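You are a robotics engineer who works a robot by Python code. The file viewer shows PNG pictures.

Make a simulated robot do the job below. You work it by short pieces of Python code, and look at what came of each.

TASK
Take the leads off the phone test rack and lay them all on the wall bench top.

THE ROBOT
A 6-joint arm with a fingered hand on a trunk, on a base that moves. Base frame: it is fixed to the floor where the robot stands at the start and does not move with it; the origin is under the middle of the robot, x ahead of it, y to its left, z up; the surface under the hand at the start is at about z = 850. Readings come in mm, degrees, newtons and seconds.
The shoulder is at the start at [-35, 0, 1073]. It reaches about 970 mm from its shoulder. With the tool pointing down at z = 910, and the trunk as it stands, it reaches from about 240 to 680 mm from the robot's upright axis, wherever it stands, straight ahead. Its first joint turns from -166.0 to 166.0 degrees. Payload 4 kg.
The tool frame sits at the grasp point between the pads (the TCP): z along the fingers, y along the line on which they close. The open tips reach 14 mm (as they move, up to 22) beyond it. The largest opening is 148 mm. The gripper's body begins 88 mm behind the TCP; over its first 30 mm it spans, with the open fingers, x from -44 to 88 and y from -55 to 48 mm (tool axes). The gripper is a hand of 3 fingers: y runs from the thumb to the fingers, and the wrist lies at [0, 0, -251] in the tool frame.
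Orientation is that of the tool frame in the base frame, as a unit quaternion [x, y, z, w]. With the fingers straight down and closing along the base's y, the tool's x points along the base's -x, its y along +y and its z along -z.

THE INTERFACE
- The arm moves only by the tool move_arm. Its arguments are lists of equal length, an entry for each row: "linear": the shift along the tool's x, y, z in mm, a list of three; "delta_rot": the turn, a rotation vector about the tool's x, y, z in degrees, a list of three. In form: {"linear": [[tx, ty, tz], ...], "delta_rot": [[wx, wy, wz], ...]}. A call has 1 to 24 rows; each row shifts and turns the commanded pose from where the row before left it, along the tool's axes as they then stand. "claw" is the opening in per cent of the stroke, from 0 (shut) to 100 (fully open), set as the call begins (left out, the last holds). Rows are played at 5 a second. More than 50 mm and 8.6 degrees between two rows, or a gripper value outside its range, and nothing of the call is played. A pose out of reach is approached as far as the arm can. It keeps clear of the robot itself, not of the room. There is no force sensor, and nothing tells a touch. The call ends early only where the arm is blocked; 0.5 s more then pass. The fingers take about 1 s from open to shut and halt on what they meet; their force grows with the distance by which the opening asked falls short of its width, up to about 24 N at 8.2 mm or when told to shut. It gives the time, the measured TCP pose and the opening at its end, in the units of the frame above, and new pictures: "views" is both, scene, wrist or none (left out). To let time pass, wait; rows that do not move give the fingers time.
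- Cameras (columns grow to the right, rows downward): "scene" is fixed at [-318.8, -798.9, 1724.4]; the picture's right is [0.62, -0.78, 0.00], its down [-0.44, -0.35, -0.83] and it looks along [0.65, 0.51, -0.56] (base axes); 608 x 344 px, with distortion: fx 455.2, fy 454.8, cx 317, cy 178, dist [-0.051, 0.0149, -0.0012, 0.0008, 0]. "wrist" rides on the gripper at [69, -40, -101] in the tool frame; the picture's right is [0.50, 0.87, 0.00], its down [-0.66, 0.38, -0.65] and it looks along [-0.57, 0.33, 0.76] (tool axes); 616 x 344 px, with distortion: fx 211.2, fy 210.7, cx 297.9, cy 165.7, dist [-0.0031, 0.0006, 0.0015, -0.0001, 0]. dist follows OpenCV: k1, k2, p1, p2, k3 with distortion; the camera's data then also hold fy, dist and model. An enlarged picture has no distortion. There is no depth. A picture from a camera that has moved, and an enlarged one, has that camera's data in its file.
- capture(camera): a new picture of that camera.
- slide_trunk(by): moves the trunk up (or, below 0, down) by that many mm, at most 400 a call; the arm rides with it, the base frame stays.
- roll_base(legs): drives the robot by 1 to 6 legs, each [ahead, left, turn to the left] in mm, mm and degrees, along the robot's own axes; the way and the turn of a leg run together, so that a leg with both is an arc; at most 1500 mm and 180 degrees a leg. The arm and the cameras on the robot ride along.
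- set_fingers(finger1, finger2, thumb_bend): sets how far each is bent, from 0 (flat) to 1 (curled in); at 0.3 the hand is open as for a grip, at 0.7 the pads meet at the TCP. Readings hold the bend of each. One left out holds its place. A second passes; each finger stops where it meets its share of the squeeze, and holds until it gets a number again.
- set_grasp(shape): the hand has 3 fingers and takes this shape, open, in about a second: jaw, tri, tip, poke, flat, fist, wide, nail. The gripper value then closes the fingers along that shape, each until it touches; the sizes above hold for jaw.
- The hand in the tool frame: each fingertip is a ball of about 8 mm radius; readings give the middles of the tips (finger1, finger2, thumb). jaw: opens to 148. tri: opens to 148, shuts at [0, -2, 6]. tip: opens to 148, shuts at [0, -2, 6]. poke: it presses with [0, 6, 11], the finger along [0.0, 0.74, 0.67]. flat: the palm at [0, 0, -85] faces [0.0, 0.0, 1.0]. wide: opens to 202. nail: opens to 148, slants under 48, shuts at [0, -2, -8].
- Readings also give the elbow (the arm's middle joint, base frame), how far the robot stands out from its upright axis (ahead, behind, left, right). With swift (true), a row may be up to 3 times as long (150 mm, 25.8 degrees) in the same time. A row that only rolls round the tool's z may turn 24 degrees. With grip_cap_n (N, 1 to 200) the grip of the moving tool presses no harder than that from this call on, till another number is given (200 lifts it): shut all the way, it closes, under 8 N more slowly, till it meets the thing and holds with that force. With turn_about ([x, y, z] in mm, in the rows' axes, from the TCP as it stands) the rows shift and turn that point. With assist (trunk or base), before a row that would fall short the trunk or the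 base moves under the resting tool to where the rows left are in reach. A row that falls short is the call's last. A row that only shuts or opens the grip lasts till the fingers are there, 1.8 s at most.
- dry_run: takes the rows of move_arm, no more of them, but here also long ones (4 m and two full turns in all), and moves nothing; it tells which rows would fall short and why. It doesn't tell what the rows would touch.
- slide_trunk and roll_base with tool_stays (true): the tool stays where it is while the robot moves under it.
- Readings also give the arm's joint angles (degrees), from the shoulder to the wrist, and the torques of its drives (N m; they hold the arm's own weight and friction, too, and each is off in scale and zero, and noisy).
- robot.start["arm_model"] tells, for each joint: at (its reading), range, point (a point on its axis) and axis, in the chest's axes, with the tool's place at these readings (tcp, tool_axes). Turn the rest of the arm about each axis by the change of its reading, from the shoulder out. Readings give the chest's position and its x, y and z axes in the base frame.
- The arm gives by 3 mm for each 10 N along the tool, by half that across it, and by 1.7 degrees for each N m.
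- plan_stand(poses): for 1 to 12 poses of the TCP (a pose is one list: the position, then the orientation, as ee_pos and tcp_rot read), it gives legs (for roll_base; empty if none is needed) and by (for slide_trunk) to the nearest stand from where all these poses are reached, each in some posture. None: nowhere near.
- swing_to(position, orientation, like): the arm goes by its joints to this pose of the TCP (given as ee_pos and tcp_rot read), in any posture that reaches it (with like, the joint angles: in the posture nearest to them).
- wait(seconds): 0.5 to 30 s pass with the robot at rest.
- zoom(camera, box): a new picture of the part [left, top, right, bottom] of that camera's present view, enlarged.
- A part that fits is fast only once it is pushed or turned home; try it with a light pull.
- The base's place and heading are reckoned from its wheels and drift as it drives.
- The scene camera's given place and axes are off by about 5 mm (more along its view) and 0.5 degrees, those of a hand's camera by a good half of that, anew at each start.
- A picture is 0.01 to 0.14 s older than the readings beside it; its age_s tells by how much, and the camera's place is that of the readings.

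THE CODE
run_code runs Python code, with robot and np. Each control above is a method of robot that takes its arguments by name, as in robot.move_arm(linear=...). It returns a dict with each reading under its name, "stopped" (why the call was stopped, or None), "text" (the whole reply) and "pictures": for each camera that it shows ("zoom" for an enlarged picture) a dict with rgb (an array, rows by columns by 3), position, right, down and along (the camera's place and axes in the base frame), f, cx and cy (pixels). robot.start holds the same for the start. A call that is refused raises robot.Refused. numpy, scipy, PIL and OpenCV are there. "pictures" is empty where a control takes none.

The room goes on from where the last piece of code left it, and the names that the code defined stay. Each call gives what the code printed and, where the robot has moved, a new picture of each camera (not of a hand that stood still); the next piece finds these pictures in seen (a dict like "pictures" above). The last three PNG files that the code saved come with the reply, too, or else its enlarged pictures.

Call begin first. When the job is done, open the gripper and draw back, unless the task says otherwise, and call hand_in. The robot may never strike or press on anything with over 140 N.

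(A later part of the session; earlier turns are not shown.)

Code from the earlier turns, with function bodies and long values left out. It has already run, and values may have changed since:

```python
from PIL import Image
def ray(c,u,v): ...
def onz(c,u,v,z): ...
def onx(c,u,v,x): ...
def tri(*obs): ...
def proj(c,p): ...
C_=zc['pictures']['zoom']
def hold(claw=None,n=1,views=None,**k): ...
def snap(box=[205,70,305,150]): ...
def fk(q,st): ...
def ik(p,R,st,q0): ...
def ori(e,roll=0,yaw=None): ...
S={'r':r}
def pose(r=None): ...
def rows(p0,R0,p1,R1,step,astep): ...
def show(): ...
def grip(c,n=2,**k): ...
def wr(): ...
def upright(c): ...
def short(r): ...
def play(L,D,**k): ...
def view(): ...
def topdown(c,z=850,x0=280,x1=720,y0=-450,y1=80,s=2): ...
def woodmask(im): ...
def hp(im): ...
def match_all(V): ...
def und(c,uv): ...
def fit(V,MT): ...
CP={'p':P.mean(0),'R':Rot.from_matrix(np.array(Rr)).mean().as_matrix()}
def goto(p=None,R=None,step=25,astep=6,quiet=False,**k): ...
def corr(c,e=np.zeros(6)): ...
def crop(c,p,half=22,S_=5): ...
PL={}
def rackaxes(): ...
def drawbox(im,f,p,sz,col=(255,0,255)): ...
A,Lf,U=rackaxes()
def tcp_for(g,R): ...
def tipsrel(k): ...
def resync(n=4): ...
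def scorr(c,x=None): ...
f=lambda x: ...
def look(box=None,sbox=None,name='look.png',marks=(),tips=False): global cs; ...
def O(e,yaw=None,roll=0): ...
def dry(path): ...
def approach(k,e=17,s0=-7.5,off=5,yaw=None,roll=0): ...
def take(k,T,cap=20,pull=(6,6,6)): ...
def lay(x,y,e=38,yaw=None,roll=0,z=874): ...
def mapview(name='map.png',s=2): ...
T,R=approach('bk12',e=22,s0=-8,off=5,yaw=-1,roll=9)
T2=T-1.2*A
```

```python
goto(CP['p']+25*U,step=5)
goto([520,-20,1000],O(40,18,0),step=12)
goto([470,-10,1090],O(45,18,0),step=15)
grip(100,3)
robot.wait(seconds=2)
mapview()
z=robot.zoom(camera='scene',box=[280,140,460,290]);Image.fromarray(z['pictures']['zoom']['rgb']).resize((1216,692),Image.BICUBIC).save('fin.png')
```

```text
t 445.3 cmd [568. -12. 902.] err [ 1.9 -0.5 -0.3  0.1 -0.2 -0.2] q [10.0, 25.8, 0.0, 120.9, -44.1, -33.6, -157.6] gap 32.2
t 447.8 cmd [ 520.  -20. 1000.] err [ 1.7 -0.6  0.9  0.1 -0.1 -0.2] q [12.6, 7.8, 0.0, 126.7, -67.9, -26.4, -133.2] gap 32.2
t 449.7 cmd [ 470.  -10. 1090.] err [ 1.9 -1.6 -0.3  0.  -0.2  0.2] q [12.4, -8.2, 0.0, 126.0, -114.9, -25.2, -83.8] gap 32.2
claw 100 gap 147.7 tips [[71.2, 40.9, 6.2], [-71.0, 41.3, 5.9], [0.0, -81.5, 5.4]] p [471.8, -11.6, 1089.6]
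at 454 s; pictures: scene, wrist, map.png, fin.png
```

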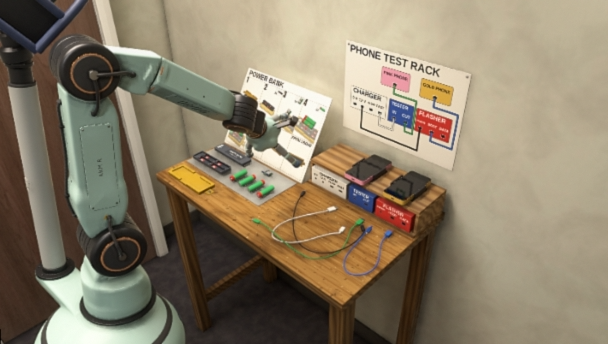

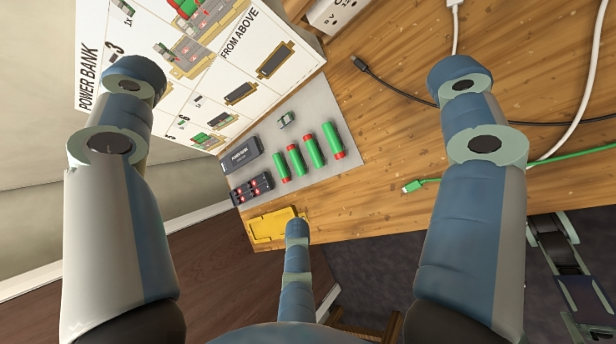

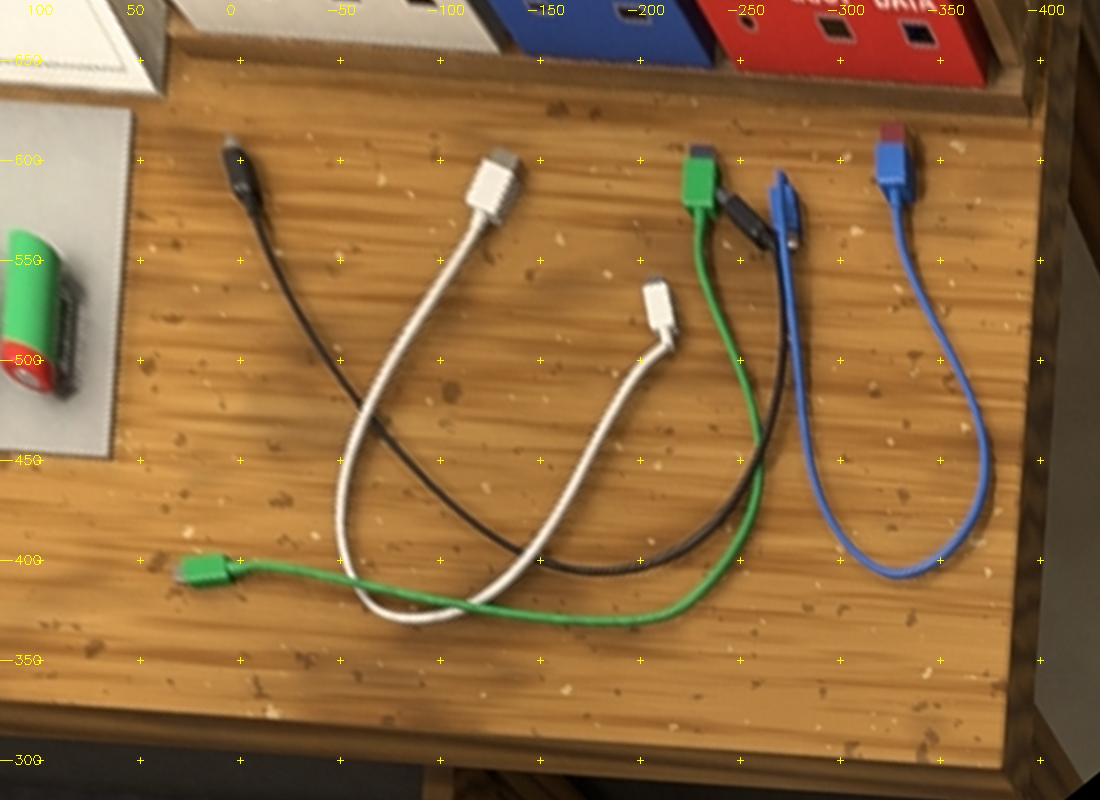

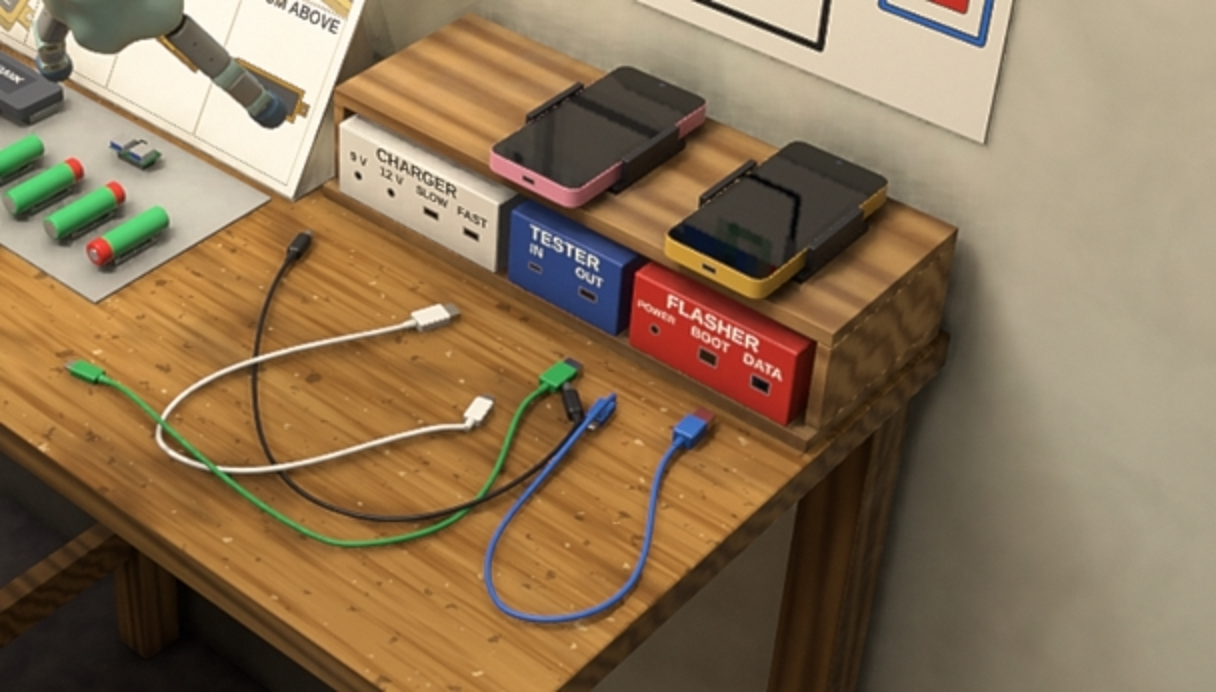

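```python
goto([490,-290,1000],O(48,0,0),step=20,astep=4)
c=corr(wr());u,v=proj(c,[555,-255,855])
z=robot.zoom(camera='wrist',box=[int(u-125),int(v-70),int(u+125),int(v+70)]);Image.fromarray(z['pictures']['zoom']['rgb']).resize((1232,692),Image.BICUBIC).save('close.png')
zc2=robot.zoom(camera='scene',box=[140,130,460,330])['pictures']['zoom']
Image.fromarray(np.hstack([C_['rgb'],zc2['rgb']])).save('cmp.png')
```

```text
t 456.9 cmd [ 490. -290. 1000.] err [ 0.9 -1.4 -1.3  0.2 -0.2  0.1] q [41.1, 16.6, 0.0, 110.2, -105.3, -32.6, -100.4] gap 147.7
at 457 s; pictures: scene, wrist, close.png, cmp.png
```

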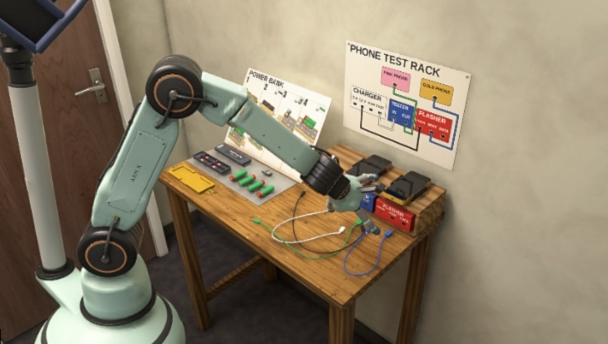

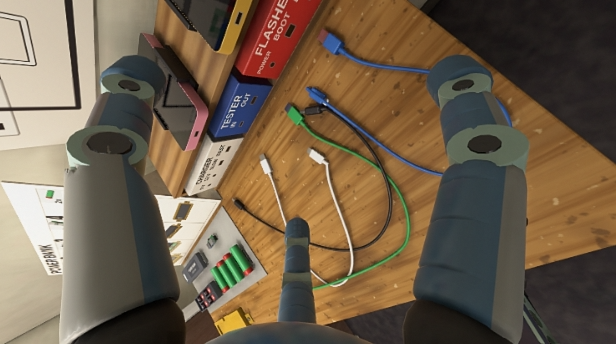

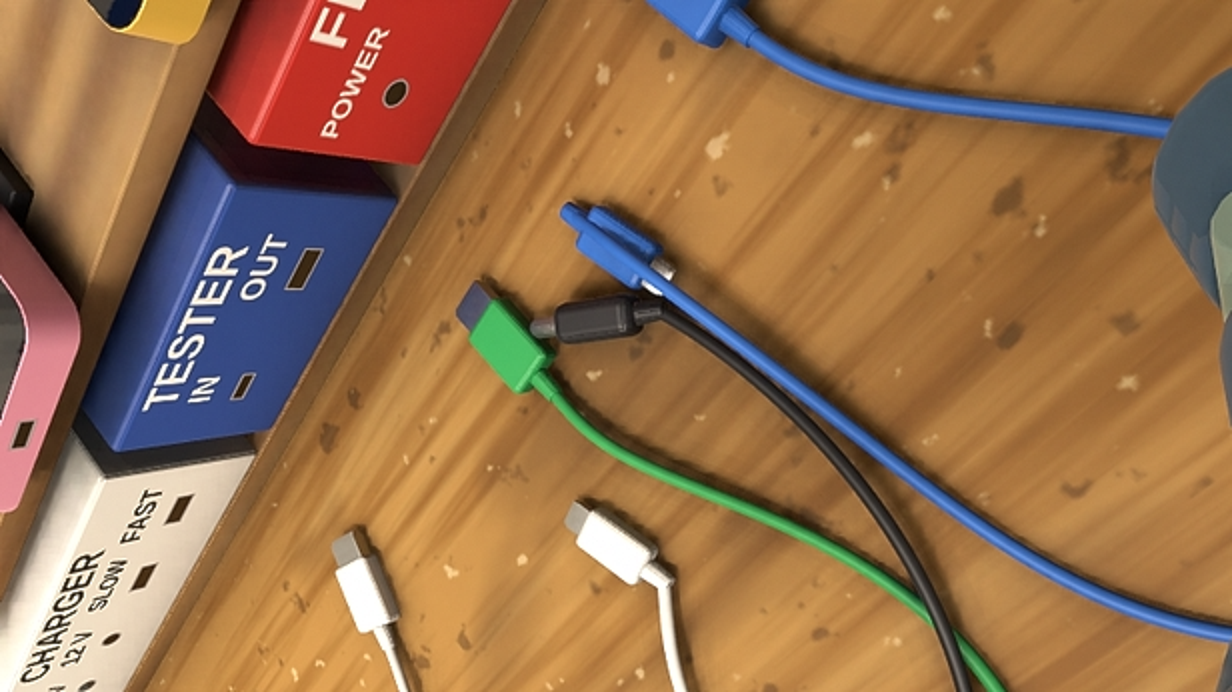

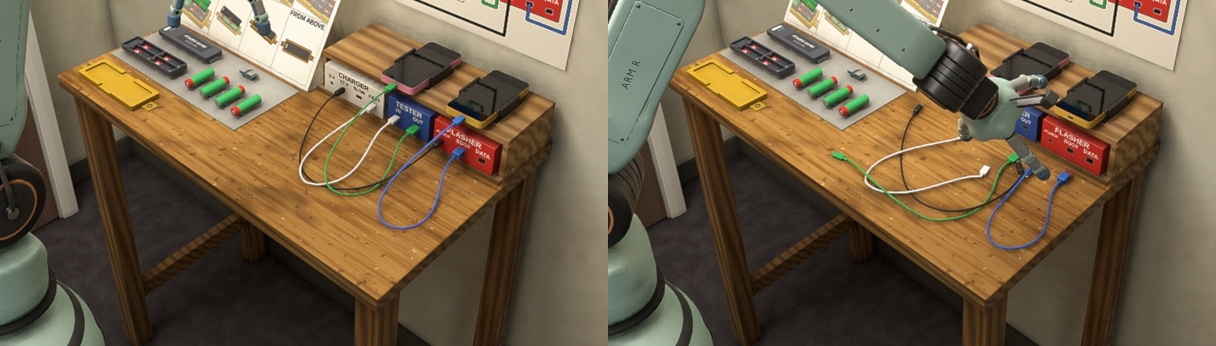

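```python
czc=corr(z['pictures']['zoom'])
for nm,uv,zz in [('tip',(662,272),854),('body mid',(625,236),857),('hinge',(567,209),856),('cord on plug',(640,274),860),('black relief',(660,309),855)]:
    print(nm,onz(czc,uv[0]/2,uv[1]/2,zz))
S['r']=robot.set_fingers(finger1=0.34,finger2=0.62,thumb_bend=0.62);robot.wait(seconds=1)
R=O(58,-2,3)
tipT=np.array(robot.wait(seconds=0.5)['fingertips'][0]);print(tipT)
def tipto(p,**k): return goto(np.array(p,float)-R@tipT,R,**k)
tipto([545,-283,930],step=15,astep=3)
tipto([550,-283,895],step=8)
cz=look(box=[338,0,538,112],sbox=[320,200,420,256],name='l1.png')
p,Rm=pose();print([p+Rm@np.array(t) for t in S['r']['fingertips']])
```

```text
tip [ 557.2 -277.9  854. ]
body mid [ 569.8 -279.1  857. ]
hinge [ 588.4 -273.6  856. ]
cord on plug [ 559.2 -275.8  860. ]
black relief [ 551.4 -271.1  855. ]
[65.  36.6  5.8]
t 462.0 cmd [ 578.  -221.1  956.1] err [-0.4 -0.9  0.2  0.1  0.4  0.1] q [25.3, 24.8, 0.0, 96.5, -140.7, -25.0, -51.5] gap 73.3
t 463.4 cmd [ 583.  -221.1  921.1] err [ 1.7  0.4 -1.4 -0.1  0.2  0.3] q [24.7, 28.8, 0.0, 96.4, -135.1, -21.7, -57.3] gap 73.3
[array([ 552. , -282.9,  894.1]), array([ 580.1, -200. ,  909. ]), array([ 607.6, -223. ,  926.3])]
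at 464 s; pictures: scene, wrist, l1.png
```

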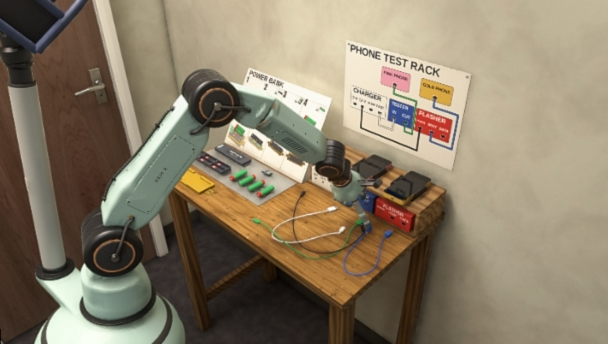

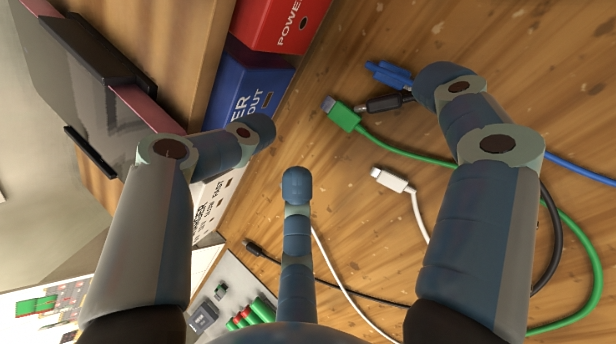

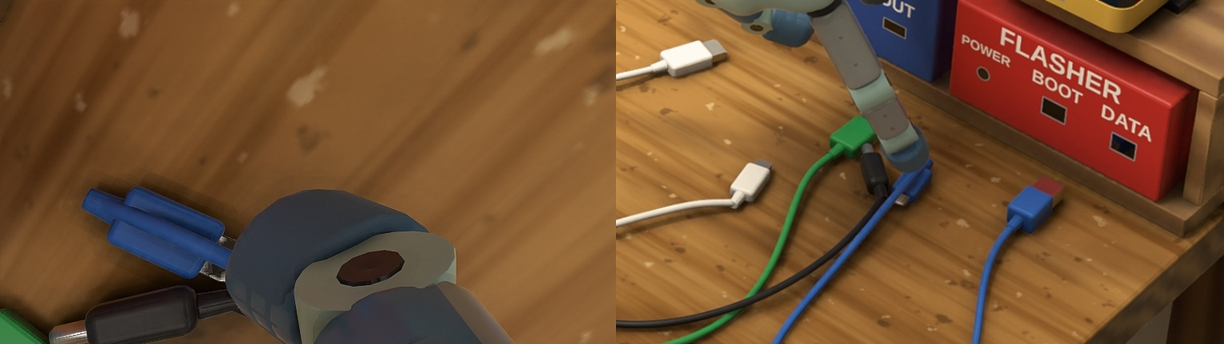

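```python
tipto([530,-283,915],step=8)
R=O(58,43,3)
for tp in ([530,-283,915],[564,-281,864],[592,-300,864]):
    q,c=ik(np.array(tp)-R@tipT,R,S['r'],S['r']['joint angles']);print(tp,q,round(c,2))
tipto([535,-283,915],step=10,astep=3)
tipto([563,-282,880],step=6)
cz=look(box=[338,0,538,112],sbox=[320,200,420,256],name='l1.png')
p,Rm=pose();print([p+Rm@np.array(t) for t in S['r']['fingertips']])
```

```text
t 465.0 cmd [ 563.  -221.1  941.1] err [ 0.3 -0.3 -1.4 -0.1  0.2  0.3] q [26.0, 24.7, 0.0, 100.1, -134.5, -22.7, -58.6] gap 73.3
[530, -283, 915] [  35.7   28.9    0.    93.6 -131.7  -53.4 -106.2] 0.0
[564, -281, 864] [  33.    36.7    0.    88.1 -130.   -50.2 -106.6] 0.0
[592, -300, 864] [  33.1   41.2    0.    78.9 -132.8  -53.4 -102.1] 0.0
t 468.5 cmd [ 514.6 -215.9  941.1] err [ 1.5 -0.6 -0.3  0.1  0.1 -0.2] q [35.3, 29.6, 0.0, 92.3, -132.0, -53.6, -105.1] gap 73.3
t 470.4 cmd [ 542.6 -214.9  906.1] err [ 0.8  0.5  0.7  0.1  0.3 -0.1] q [33.2, 35.4, 0.0, 87.7, -131.1, -51.5, -104.7] gap 73.3
[array([ 563.4, -281.5,  880.7]), array([ 525.4, -202.7,  896.2]), array([ 561.1, -199.9,  913.4])]
at 471 s; pictures: scene, wrist, l1.png
```

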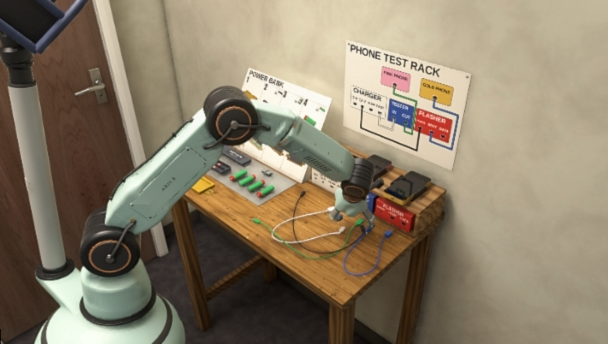

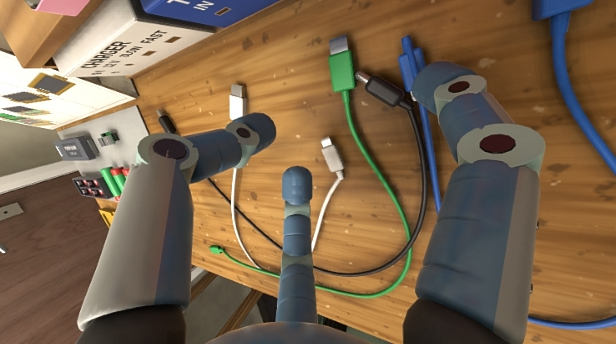

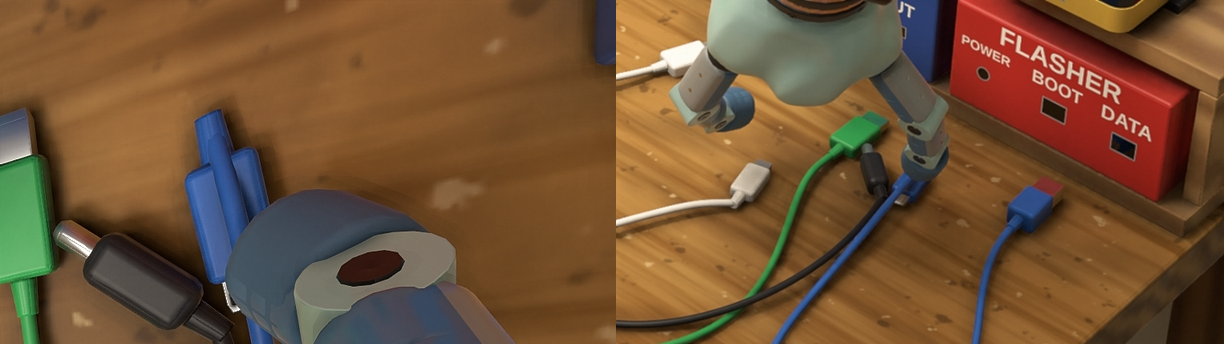

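```python
for uv in [(188,175),(256,148),(208,112),(207,281)]: print(uv,onz(cz,*uv,857))
for zz in (870,867,865):
    tipto([564,-281,zz],step=2);p,Rm=pose();print(zz,S['r']['fingertips'][0],p+Rm@np.array(S['r']['fingertips'][0]),S['r']['joint torques'])
cz=look(box=[338,0,538,112],sbox=[320,200,420,256],name='l1.png')
```

```text
(188, 175) [ 583.  -269.2  857. ]
(256, 148) [ 584.  -280.5  857. ]
(208, 112) [ 592.4 -273.5  857. ]
(207, 281) [ 563.1 -270.6  857. ]
t 472.2 cmd [ 543.6 -213.9  896.1] err [ 0.8 -0.1  1.5  0.1  0.3 -0.1] q [33.0, 36.2, 0.0, 87.8, -130.5, -50.8, -105.5] gap 73.3
870 [65.0, 36.6, 5.8] [ 564.5 -281.1  871.3] [1.48, -22.22, -0.35, -6.09, 0.47, -0.05, -0.11]
t 472.9 cmd [ 543.6 -213.9  893.1] err [ 0.7 -0.8 -1.2  0.   0.2 -0.2] q [33.0, 36.5, 0.0, 87.9, -130.3, -50.4, -105.9] gap 73.4
867 [65.0, 36.6, 5.8] [ 564.5 -281.8  865.7] [1.33, -22.01, -0.5, -5.78, 0.46, -0.07, -0.1]
t 473.4 cmd [ 543.6 -213.9  891.1] err [-0.7 -0.5  0.7 -0.   0.1 -0.2] q [32.9, 36.7, 0.0, 88.0, -130.2, -50.2, -106.1] gap 73.3
865 [65.0, 36.6, 5.8] [ 563.1 -281.6  865.7] [1.19, -21.76, -0.47, -5.81, 0.37, -0.06, -0.05]
at 474 s; pictures: scene, wrist, l1.png
```

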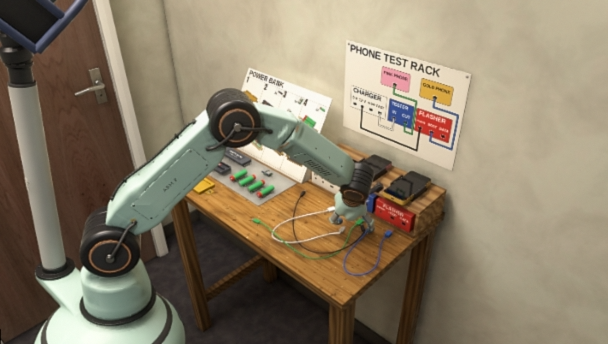

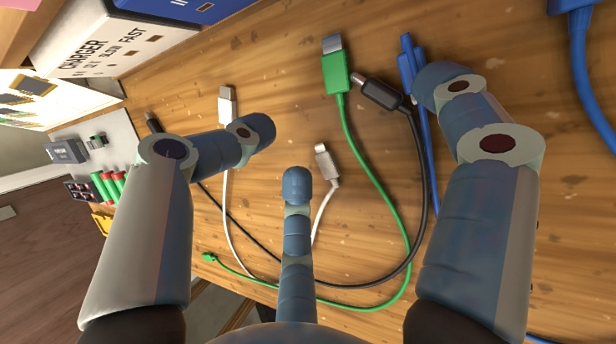

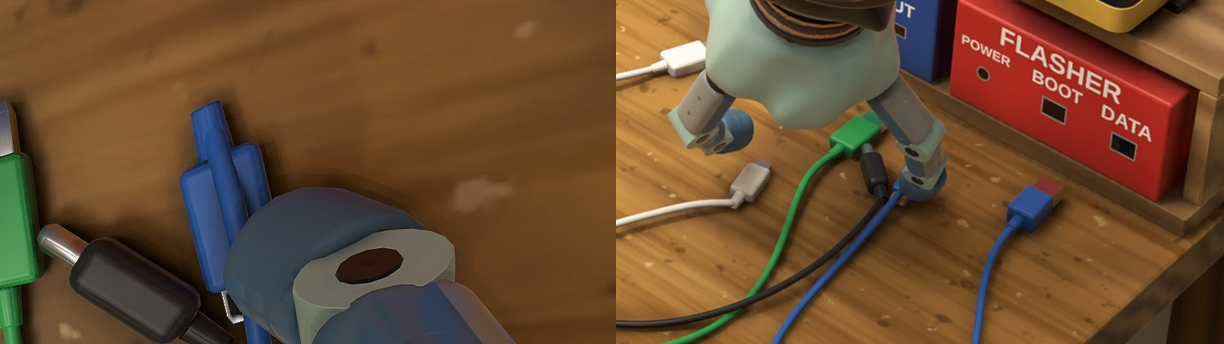

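```python
tipto([564,-281,863.8],step=1)
for tp in ([567,-288,863.8],[572,-295,863.8]): tipto(tp,step=2)
cz=look(box=[338,0,538,112],sbox=[320,200,420,256],name='l1.png');print(S['r']['fingertips'][0],S['r']['joint torques'])
```

```text
t 474.4 cmd [ 543.6 -213.9  889.9] err [-0.9 -0.6  1.4 -0.1  0.1 -0.1] q [32.9, 36.7, 0.0, 88.1, -130.1, -50.1, -106.2] gap 73.3
t 475.6 cmd [ 546.6 -220.9  889.9] err [ 0.3  1.2  0.   0.   0.2 -0.2] q [33.3, 37.5, 0.0, 86.6, -130.6, -50.9, -105.7] gap 73.8
t 477.0 cmd [ 551.6 -227.9  889.9] err [-0.2  1.3 -0.7  0.   0.2 -0.2] q [33.6, 38.7, 0.0, 84.3, -131.2, -51.8, -105.0] gap 72.9
[65.6, 37.8, 6.7] [1.6, -23.02, -0.34, -6.5, 0.43, -0.15, -0.06]
at 477 s; pictures: scene, wrist, l1.png
```

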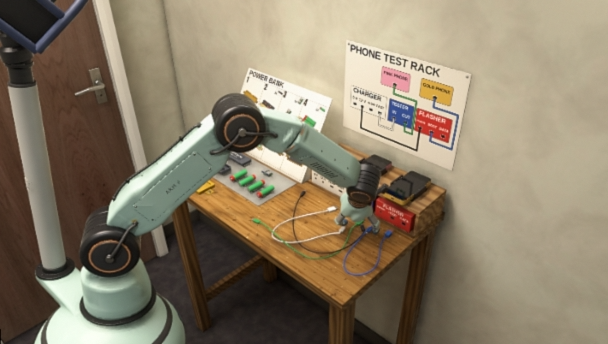

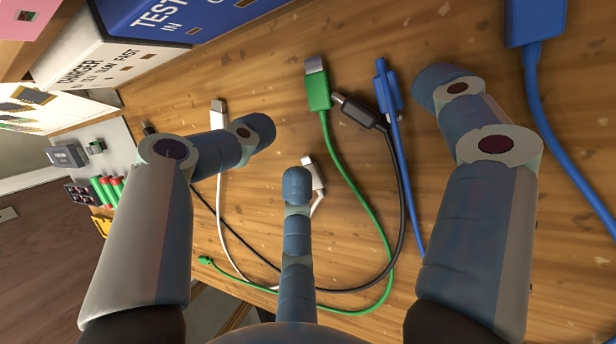

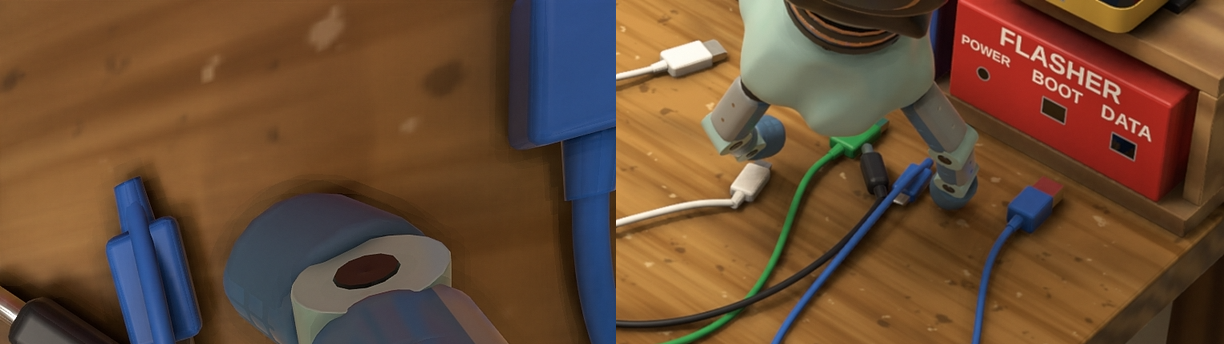

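```python
tipto([572,-295,874],step=4)
tipto([566,-274.5,874],step=5)
tipto([566,-274.5,866],step=2)
tipto([566,-274.5,864],step=1)
cz=look(box=[338,0,538,112],sbox=[320,200,420,256],name='l1.png');print(S['r']['fingertips'][0],S['r']['joint torques'])
for tp in ([568,-282,864],[573,-290,864]): tipto(tp,step=2)
cz=look(box=[338,0,538,112],sbox=[320,200,420,256],name='l2.png');print(S['r']['fingertips'][0],S['r']['joint torques'])
```

```text
t 478.3 cmd [ 551.6 -227.9  900.1] err [ 0.7  0.   0.1  0.   0.2 -0.2] q [33.7, 37.7, 0.0, 84.3, -131.8, -52.6, -104.0] gap 72.9
t 479.8 cmd [ 545.6 -207.4  900.1] err [ 1.   1.7 -1.4 -0.   0.1 -0.1] q [32.2, 35.6, 0.0, 88.4, -130.4, -50.3, -105.0] gap 72.9
t 481.1 cmd [ 545.6 -207.4  892.1] err [-1.   0.4  0.9 -0.4  0.  -0.3] q [32.3, 35.9, 0.0, 89.0, -129.9, -49.2, -106.0] gap 72.8
t 481.7 cmd [ 545.6 -207.4  890.1] err [-0.1  0.2  1.3 -0.4  0.  -0.3] q [32.2, 36.0, 0.0, 89.1, -129.9, -49.0, -106.1] gap 72.9
[66.0, 34.8, 5.9] [1.11, -18.73, -0.31, -4.27, 0.15, -0.29, 0.12]
t 483.6 cmd [ 547.6 -214.9  890.1] err [ 0.6 -0.4 -0.3 -0.1  0.1 -0.2] q [32.8, 37.2, 0.0, 87.2, -130.3, -50.2, -105.7] gap 77.3
t 485.0 cmd [ 552.6 -222.9  890.1] err [ 0.5  0.4 -0.5  0.1  0.2 -0.1] q [33.2, 38.5, 0.0, 84.6, -131.2, -51.5, -104.7] gap 73.2
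[65.0, 37.6, 6.3] [1.72, -23.01, -0.41, -6.42, 0.44, -0.13, -0.05]
at 486 s; pictures: scene, wrist, l1.png, l2.png
```

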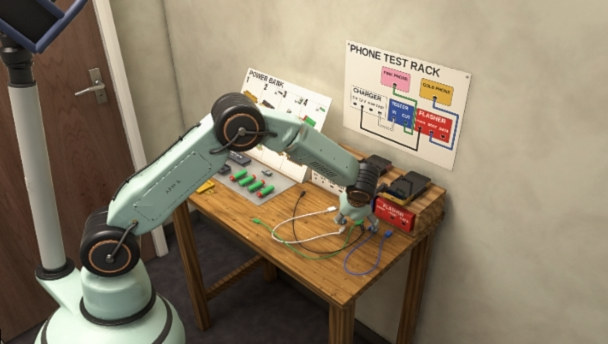

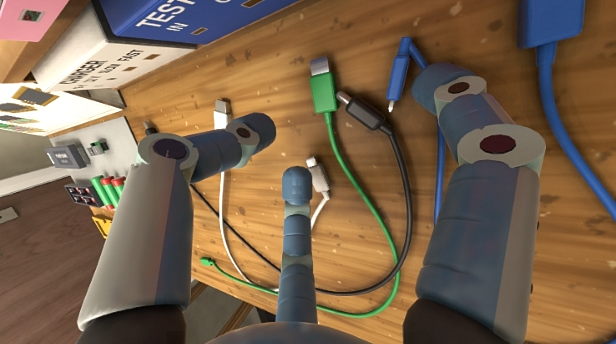

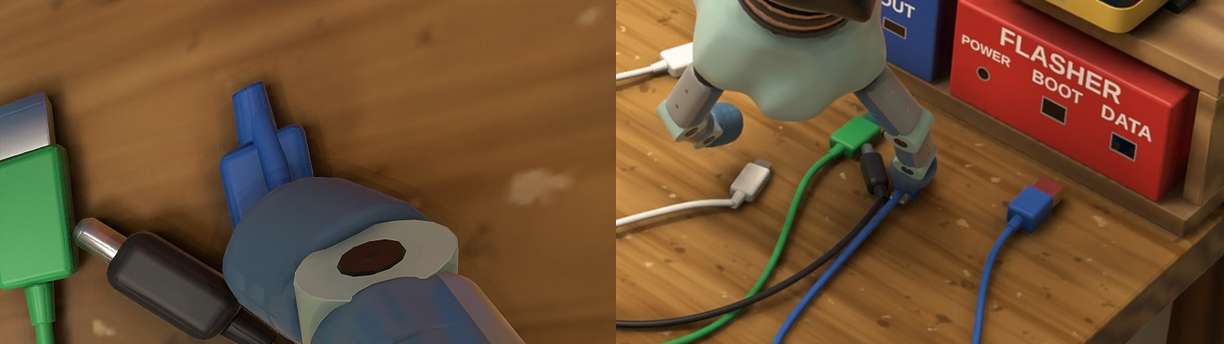

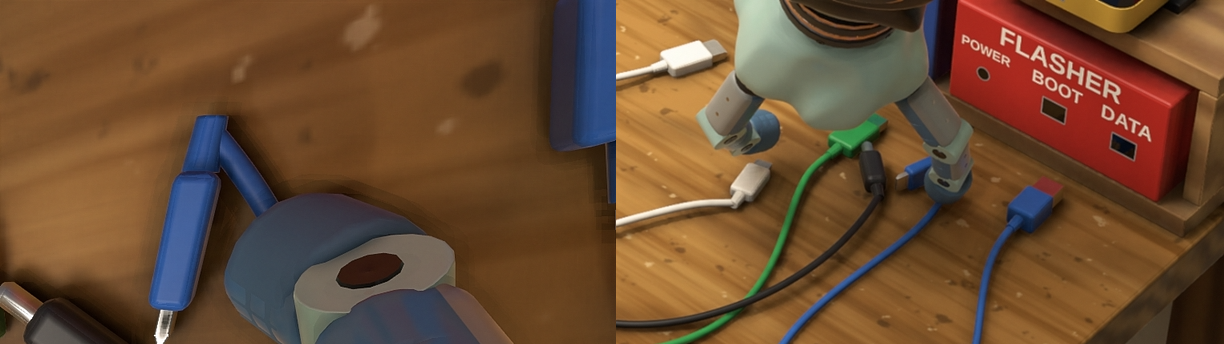

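```python
tipto([573,-291,863],step=1)
for tp in ([566,-297,863],[556,-302,863],[545,-304,863]): tipto(tp,step=2.5)
cz=look(box=[318,0,548,130],sbox=[320,200,430,285],name='l1.png');print(S['r']['fingertips'][0],S['r']['joint torques'])
```

```text
t 486.3 cmd [ 552.6 -223.9  889.1] err [ 1.2 -0.7 -0.1  0.1  0.2 -0.1] q [33.3, 38.7, 0.0, 84.4, -131.1, -51.5, -104.8] gap 73.2
t 487.4 cmd [ 545.6 -229.9  889.1] err [ 0.1  0.1  0.4  0.1  0.2 -0.3] q [34.2, 38.3, 0.0, 85.4, -130.8, -51.7, -106.0] gap 73.0
t 488.9 cmd [ 535.6 -234.9  889.1] err [ 1.3 -0.6 -0.9 -0.   0.1 -0.1] q [35.1, 37.7, 0.0, 86.8, -130.5, -51.8, -107.5] gap 73.0
t 490.1 cmd [ 524.6 -236.9  889.1] err [ 0.7 -1.1 -1.1 -0.   0.1 -0.1] q [36.0, 36.9, 0.0, 88.6, -130.0, -51.6, -109.1] gap 72.9
[65.4, 37.2, 5.6] [1.67, -21.84, -0.27, -5.87, 0.41, -0.19, -0.04]
at 491 s; pictures: scene, wrist, l1.png
```

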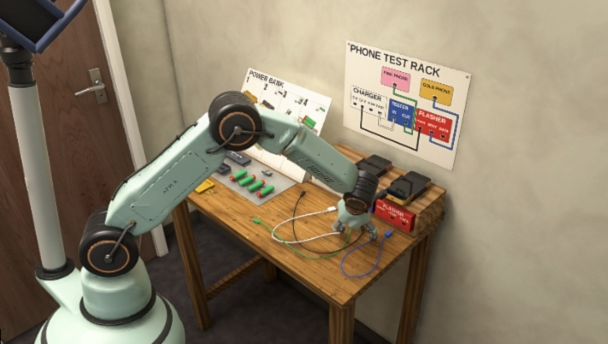

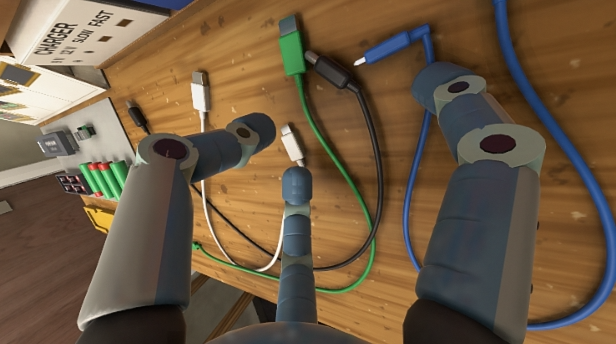

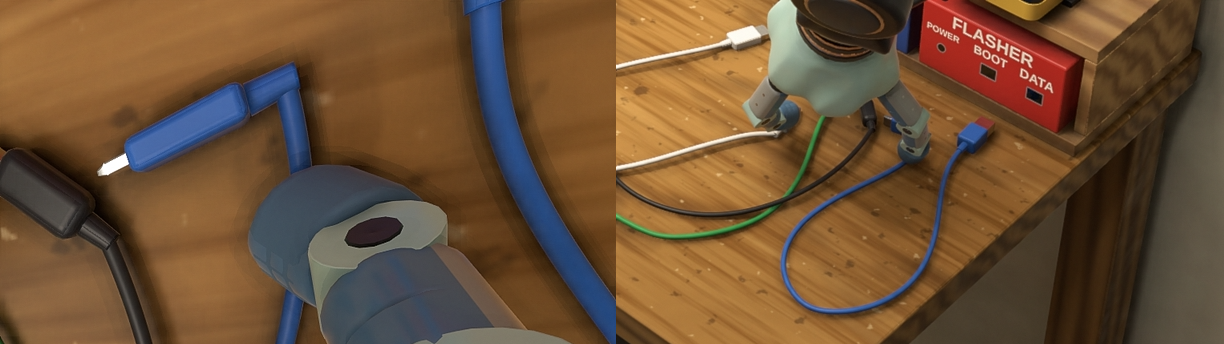

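```python
for tp in ([530,-302,863],[515,-296,863]): tipto(tp,step=2.5)
tipto([515,-296,880],step=3)
tipto([500,-280,980],step=15)
goto([450,-60,1080],O(50,18,0),step=20,astep=4)
grip(100,3)
mapview()
```

```text
t 492.4 cmd [ 509.6 -234.9  889.1] err [ 2.1 -0.2 -0.9 -0.   0.1 -0.1] q [36.7, 35.4, 0.0, 92.0, -129.0, -50.9, -111.2] gap 73.0
t 494.0 cmd [ 494.6 -228.9  889.1] err [ 1.4 -0.3 -1.  -0.   0.1 -0.1] q [37.1, 33.6, 0.0, 95.7, -127.8, -49.9, -113.6] gap 72.9
t 495.5 cmd [ 494.6 -228.9  906.1] err [ 0.8 -1.1 -1.8 -0.   0.1 -0.1] q [37.3, 32.0, 0.0, 95.5, -129.1, -51.2, -111.7] gap 73.0
t 497.3 cmd [ 479.6 -212.9 1006.1] err [ 1.5 -0.6 -1.   0.2  0.1 -0.2] q [38.1, 20.7, 0.0, 96.2, -134.7, -58.7, -102.7] gap 73.0
t 499.6 cmd [ 450.  -60. 1080.] err [ 2.2 -0.6 -1.2  0.4  0.  -0. ] q [20.6, -7.1, 0.0, 124.4, -123.7, -32.6, -80.5] gap 73.0
claw 100 gap 144.6 tips [[70.4, 41.3, 6.6], [-71.0, 40.6, 6.7], [0.0, -82.3, 5.9]] p [452.4, -61.0, 1078.7]
at 501 s; pictures: scene, wrist, map.png
```

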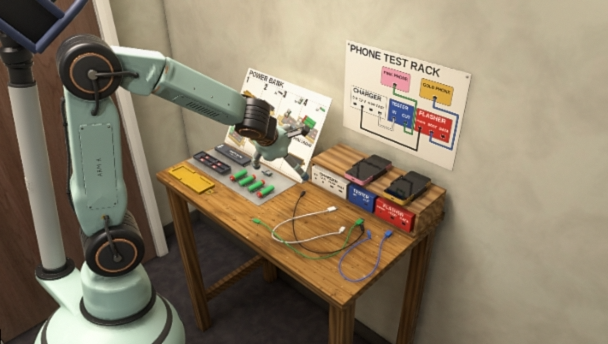

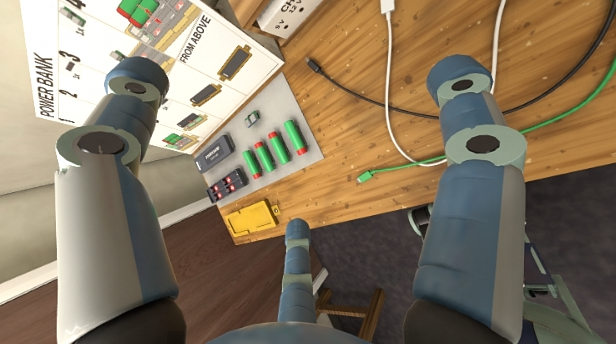

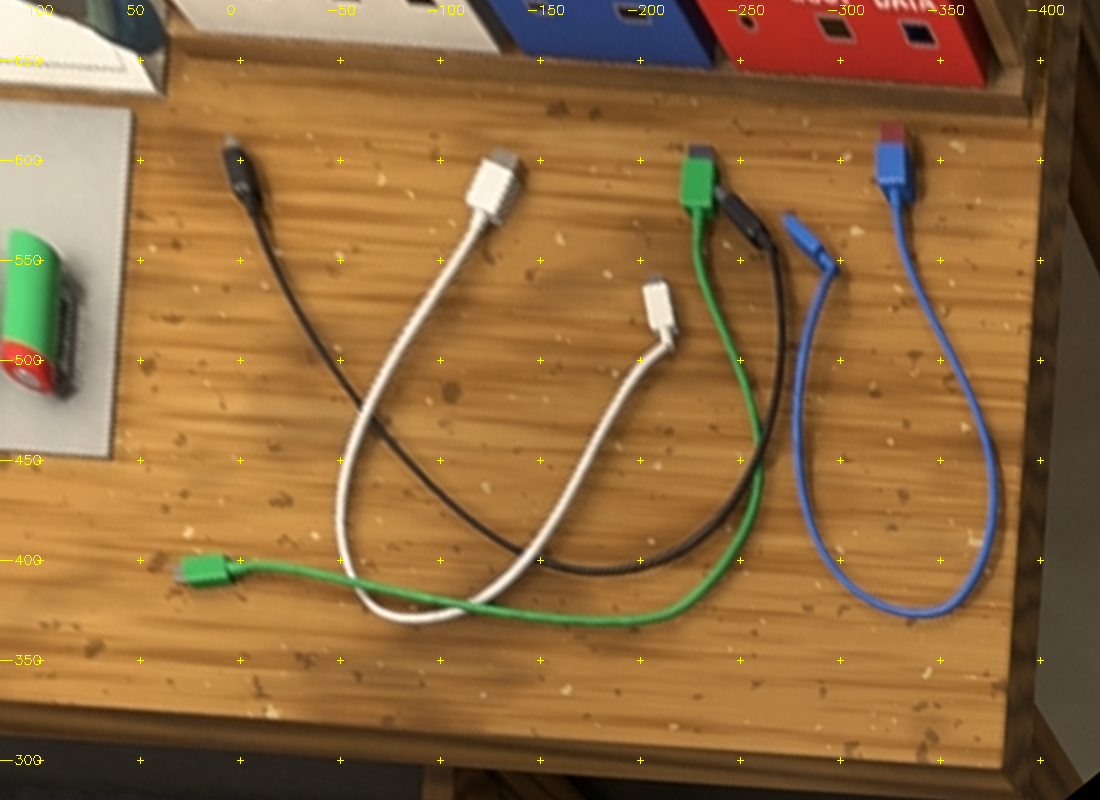

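```python
S['r']=robot.set_fingers(finger1=0.34,finger2=0.62,thumb_bend=0.62);robot.wait(seconds=1)
R=O(58,43,3)
for tp in ([440,-376,950],[440,-376,863],[430,-350,863]):
    q,c=ik(np.array(tp)-R@tipT,R,S['r'],S['r']['joint angles']);print(tp,q,round(c,2))
tipto([450,-340,980],step=20,astep=4)
tipto([445,-376,900],step=10)
tipto([445,-376,876],step=5)
cz=look(box=[338,0,538,112],sbox=[325,225,425,290],name='l1.png')
```

```text
[440, -376, 950] [  50.2   26.8    0.    93.6 -135.   -63.9 -114.4] 0.0
[440, -376, 863] [  49.    34.6    0.    96.4 -130.2  -56.  -122.5] 0.0
[430, -350, 863] [  47.9   31.5    0.   102.3 -128.2  -53.6 -124.7] 0.0
t 505.8 cmd [ 429.6 -272.9 1006.1] err [ 1.6  0.4 -1.6  0.   0.2 -0.1] q [46.9, 21.7, 0.0, 96.3, -135.3, -63.6, -110.0] gap 73.0
t 508.0 cmd [ 424.6 -308.9  926.1] err [ 1.6 -0.8 -1.7  0.2  0.1 -0.2] q [49.0, 31.6, 0.0, 94.6, -132.5, -59.2, -118.1] gap 73.0
t 509.3 cmd [ 424.6 -308.9  902.1] err [ 1.  -0.1 -1.5  0.   0.2 -0.2] q [48.6, 33.9, 0.0, 95.2, -131.1, -57.1, -120.3] gap 73.0
at 510 s; pictures: scene, wrist, l1.png
```

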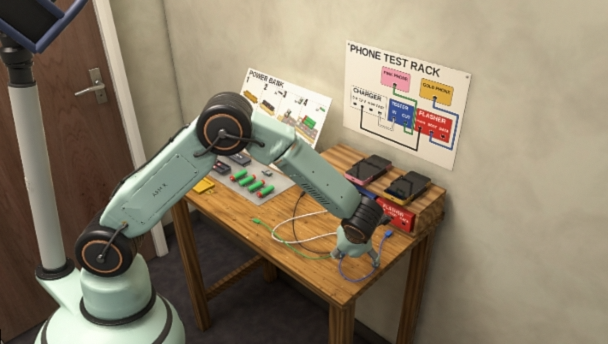

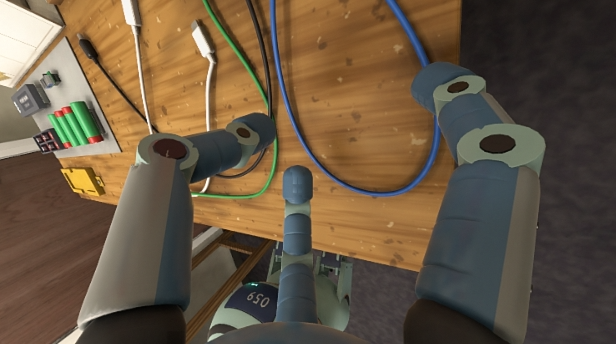

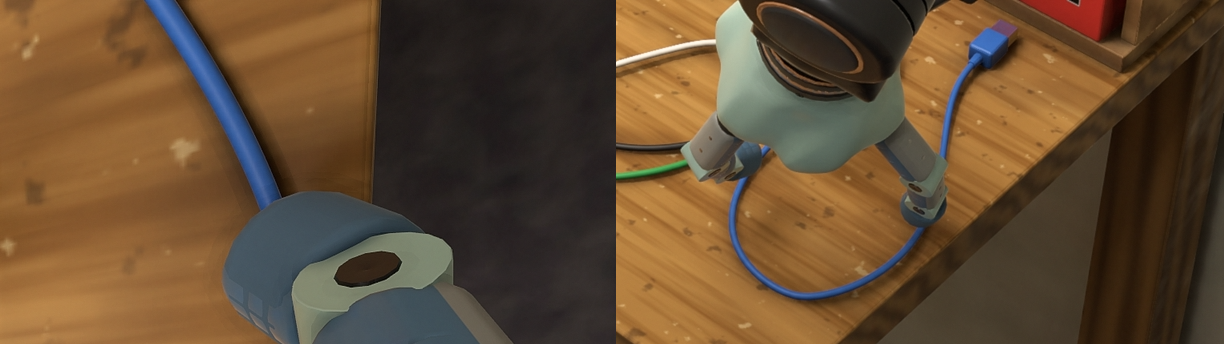

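```python
print(onz(cz,268,195,853),onz(cz,376,150,851))
tipto([444,-377,866],step=3);tipto([444,-377,863],step=1)
print(S['r']['joint torques'])
tipto([426,-352,863],step=2.5);print(S['r']['joint torques'])
cz=look(box=[338,0,538,112],sbox=[325,225,425,290],name='l1.png')
tipto([426,-352,880],step=3)
tipto([440,-330,980],step=15)
goto([440,-40,1090],O(50,18,0),step=20,astep=4)
grip(100,3);robot.wait(seconds=3)
mapview()
z=robot.zoom(camera='scene',box=[140,130,460,330]);Image.fromarray(z['pictures']['zoom']['rgb']).resize((1216,692),Image.BICUBIC).save('fin.png')
```

```text
[ 457.9 -375.6  853. ] [ 460.3 -391.5  851. ]
t 511.1 cmd [ 423.6 -309.9  892.1] err [ 1.5  0.8 -1.4  0.   0.2 -0.1] q [48.5, 34.8, 0.0, 95.4, -130.5, -56.3, -121.3] gap 73.0
t 511.9 cmd [ 423.6 -309.9  889.1] err [ 2.2  0.2 -0.9  0.   0.2 -0.2] q [48.6, 35.1, 0.0, 95.4, -130.4, -56.1, -121.7] gap 72.7
[2.01, -21.11, -0.26, -5.46, 0.42, -0.24, -0.06]
t 514.8 cmd [ 405.6 -284.9  889.1] err [ 1.6 -0.5 -1.1  0.   0.2 -0.1] q [48.2, 31.6, 0.0, 102.5, -128.3, -53.6, -124.8] gap 72.8
[2.08, -20.12, -0.66, -5.02, 0.43, -0.32, -0.09]
t 516.8 cmd [ 405.6 -284.9  906.1] err [ 1.8  0.1 -2.3 -0.   0.1 -0.1] q [48.4, 29.9, 0.0, 102.3, -129.5, -54.9, -123.1] gap 72.8
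t 518.6 cmd [ 419.6 -262.9 1006.1] err [ 1.7  1.9 -1.4 -0.1  0.1 -0.2] q [46.9, 19.7, 0.0, 99.6, -134.9, -62.6, -111.0] gap 72.8
t 521.5 cmd [ 440.  -40. 1090.] err [ 2.3  0.5 -1.1  0.2  0.3  0.2] q [17.6, -10.3, 0.0, 125.7, -127.7, -31.5, -74.6] gap 72.8
claw 100 gap 147.3 tips [[71.3, 40.6, 5.7], [-70.9, 40.9, 5.7], [-0.2, -81.6, 6.6]] p [442.4, -39.8, 1088.8]
at 525 s; pictures: scene, wrist, l1.png, map.png, fin.png
```

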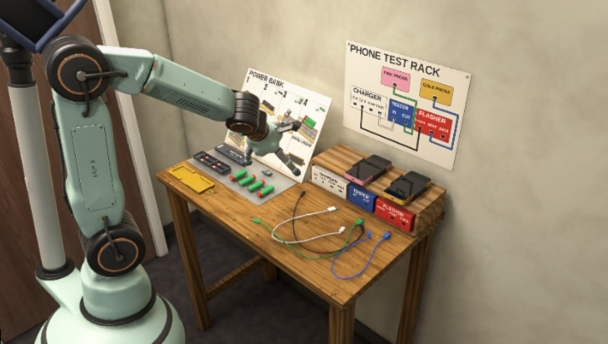

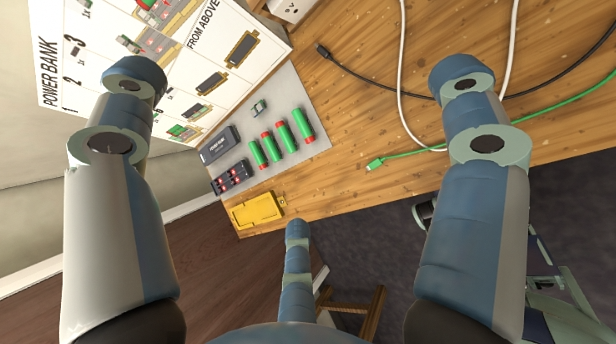

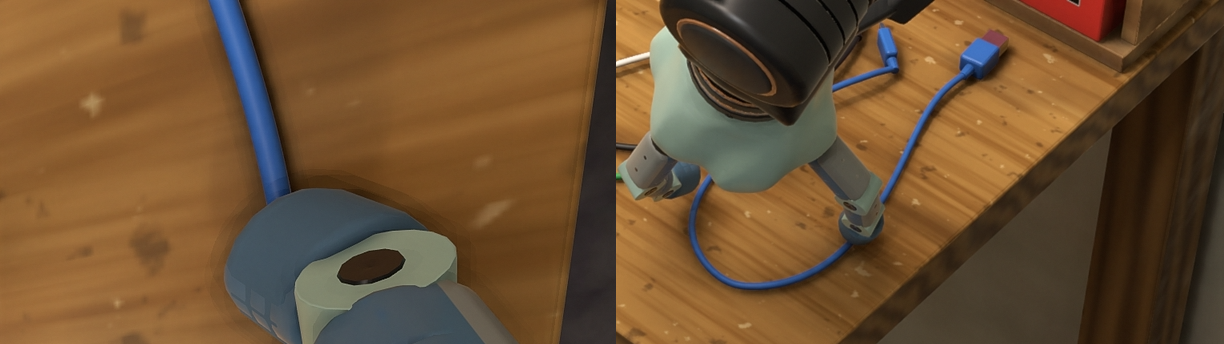

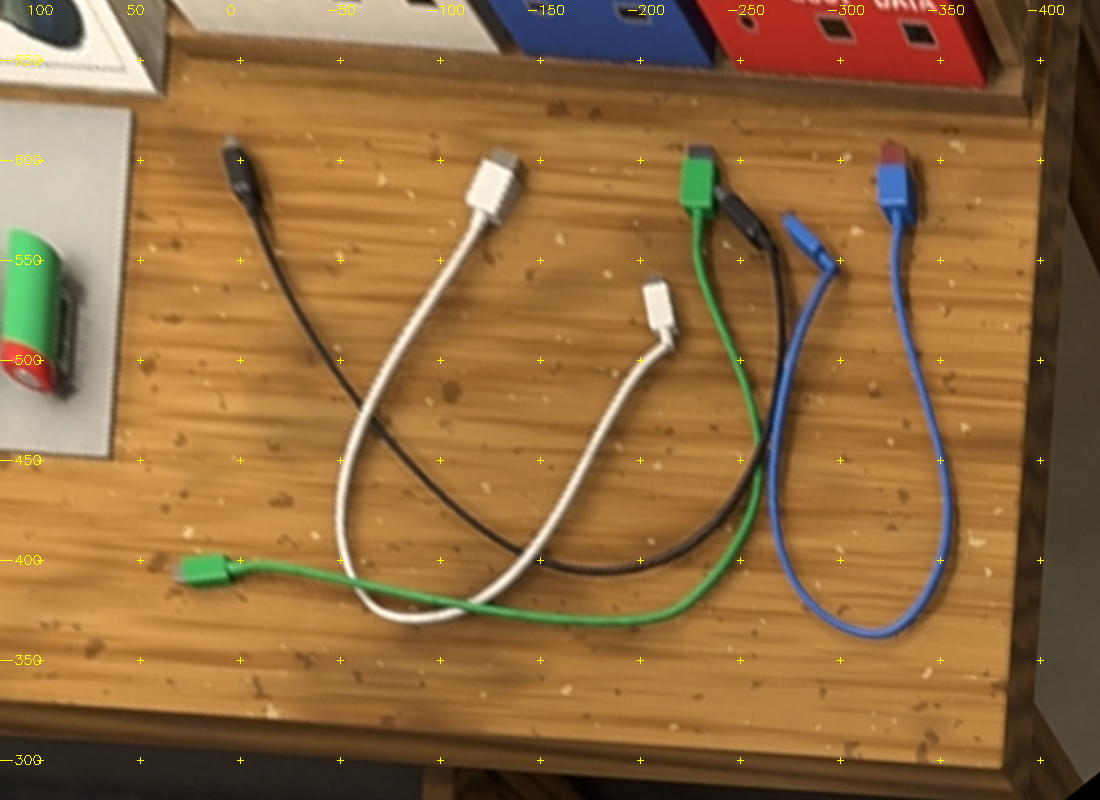

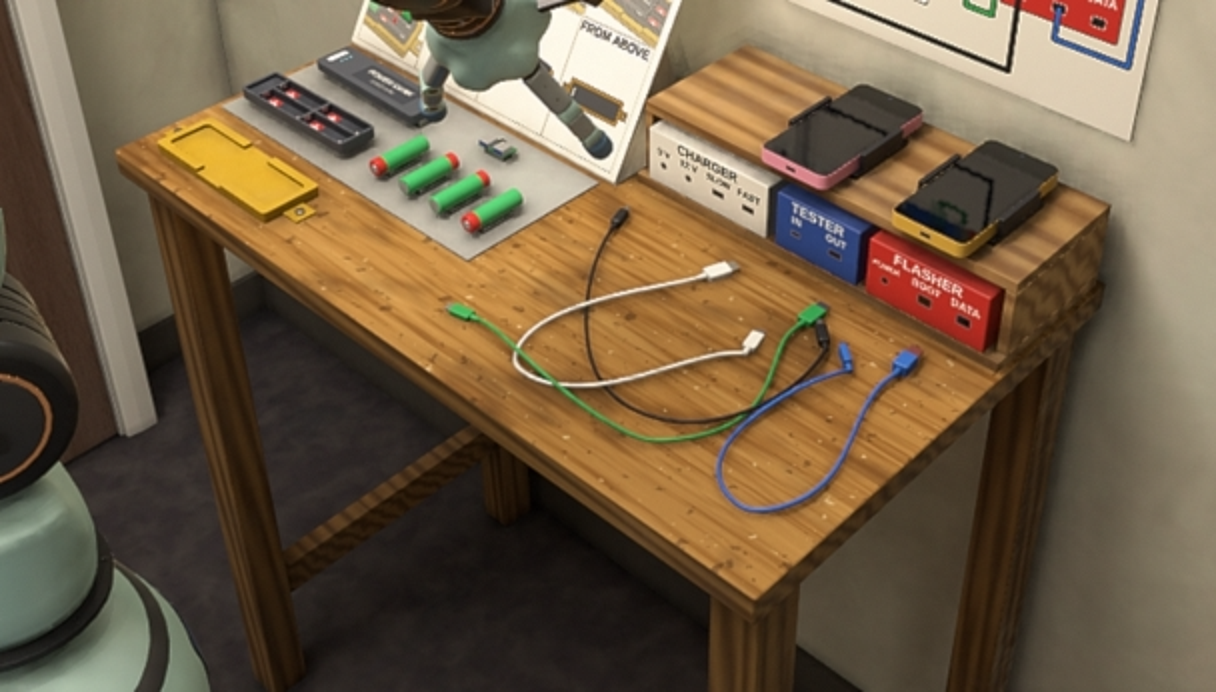

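Request:
hand_in()

```text
Handed in.
```

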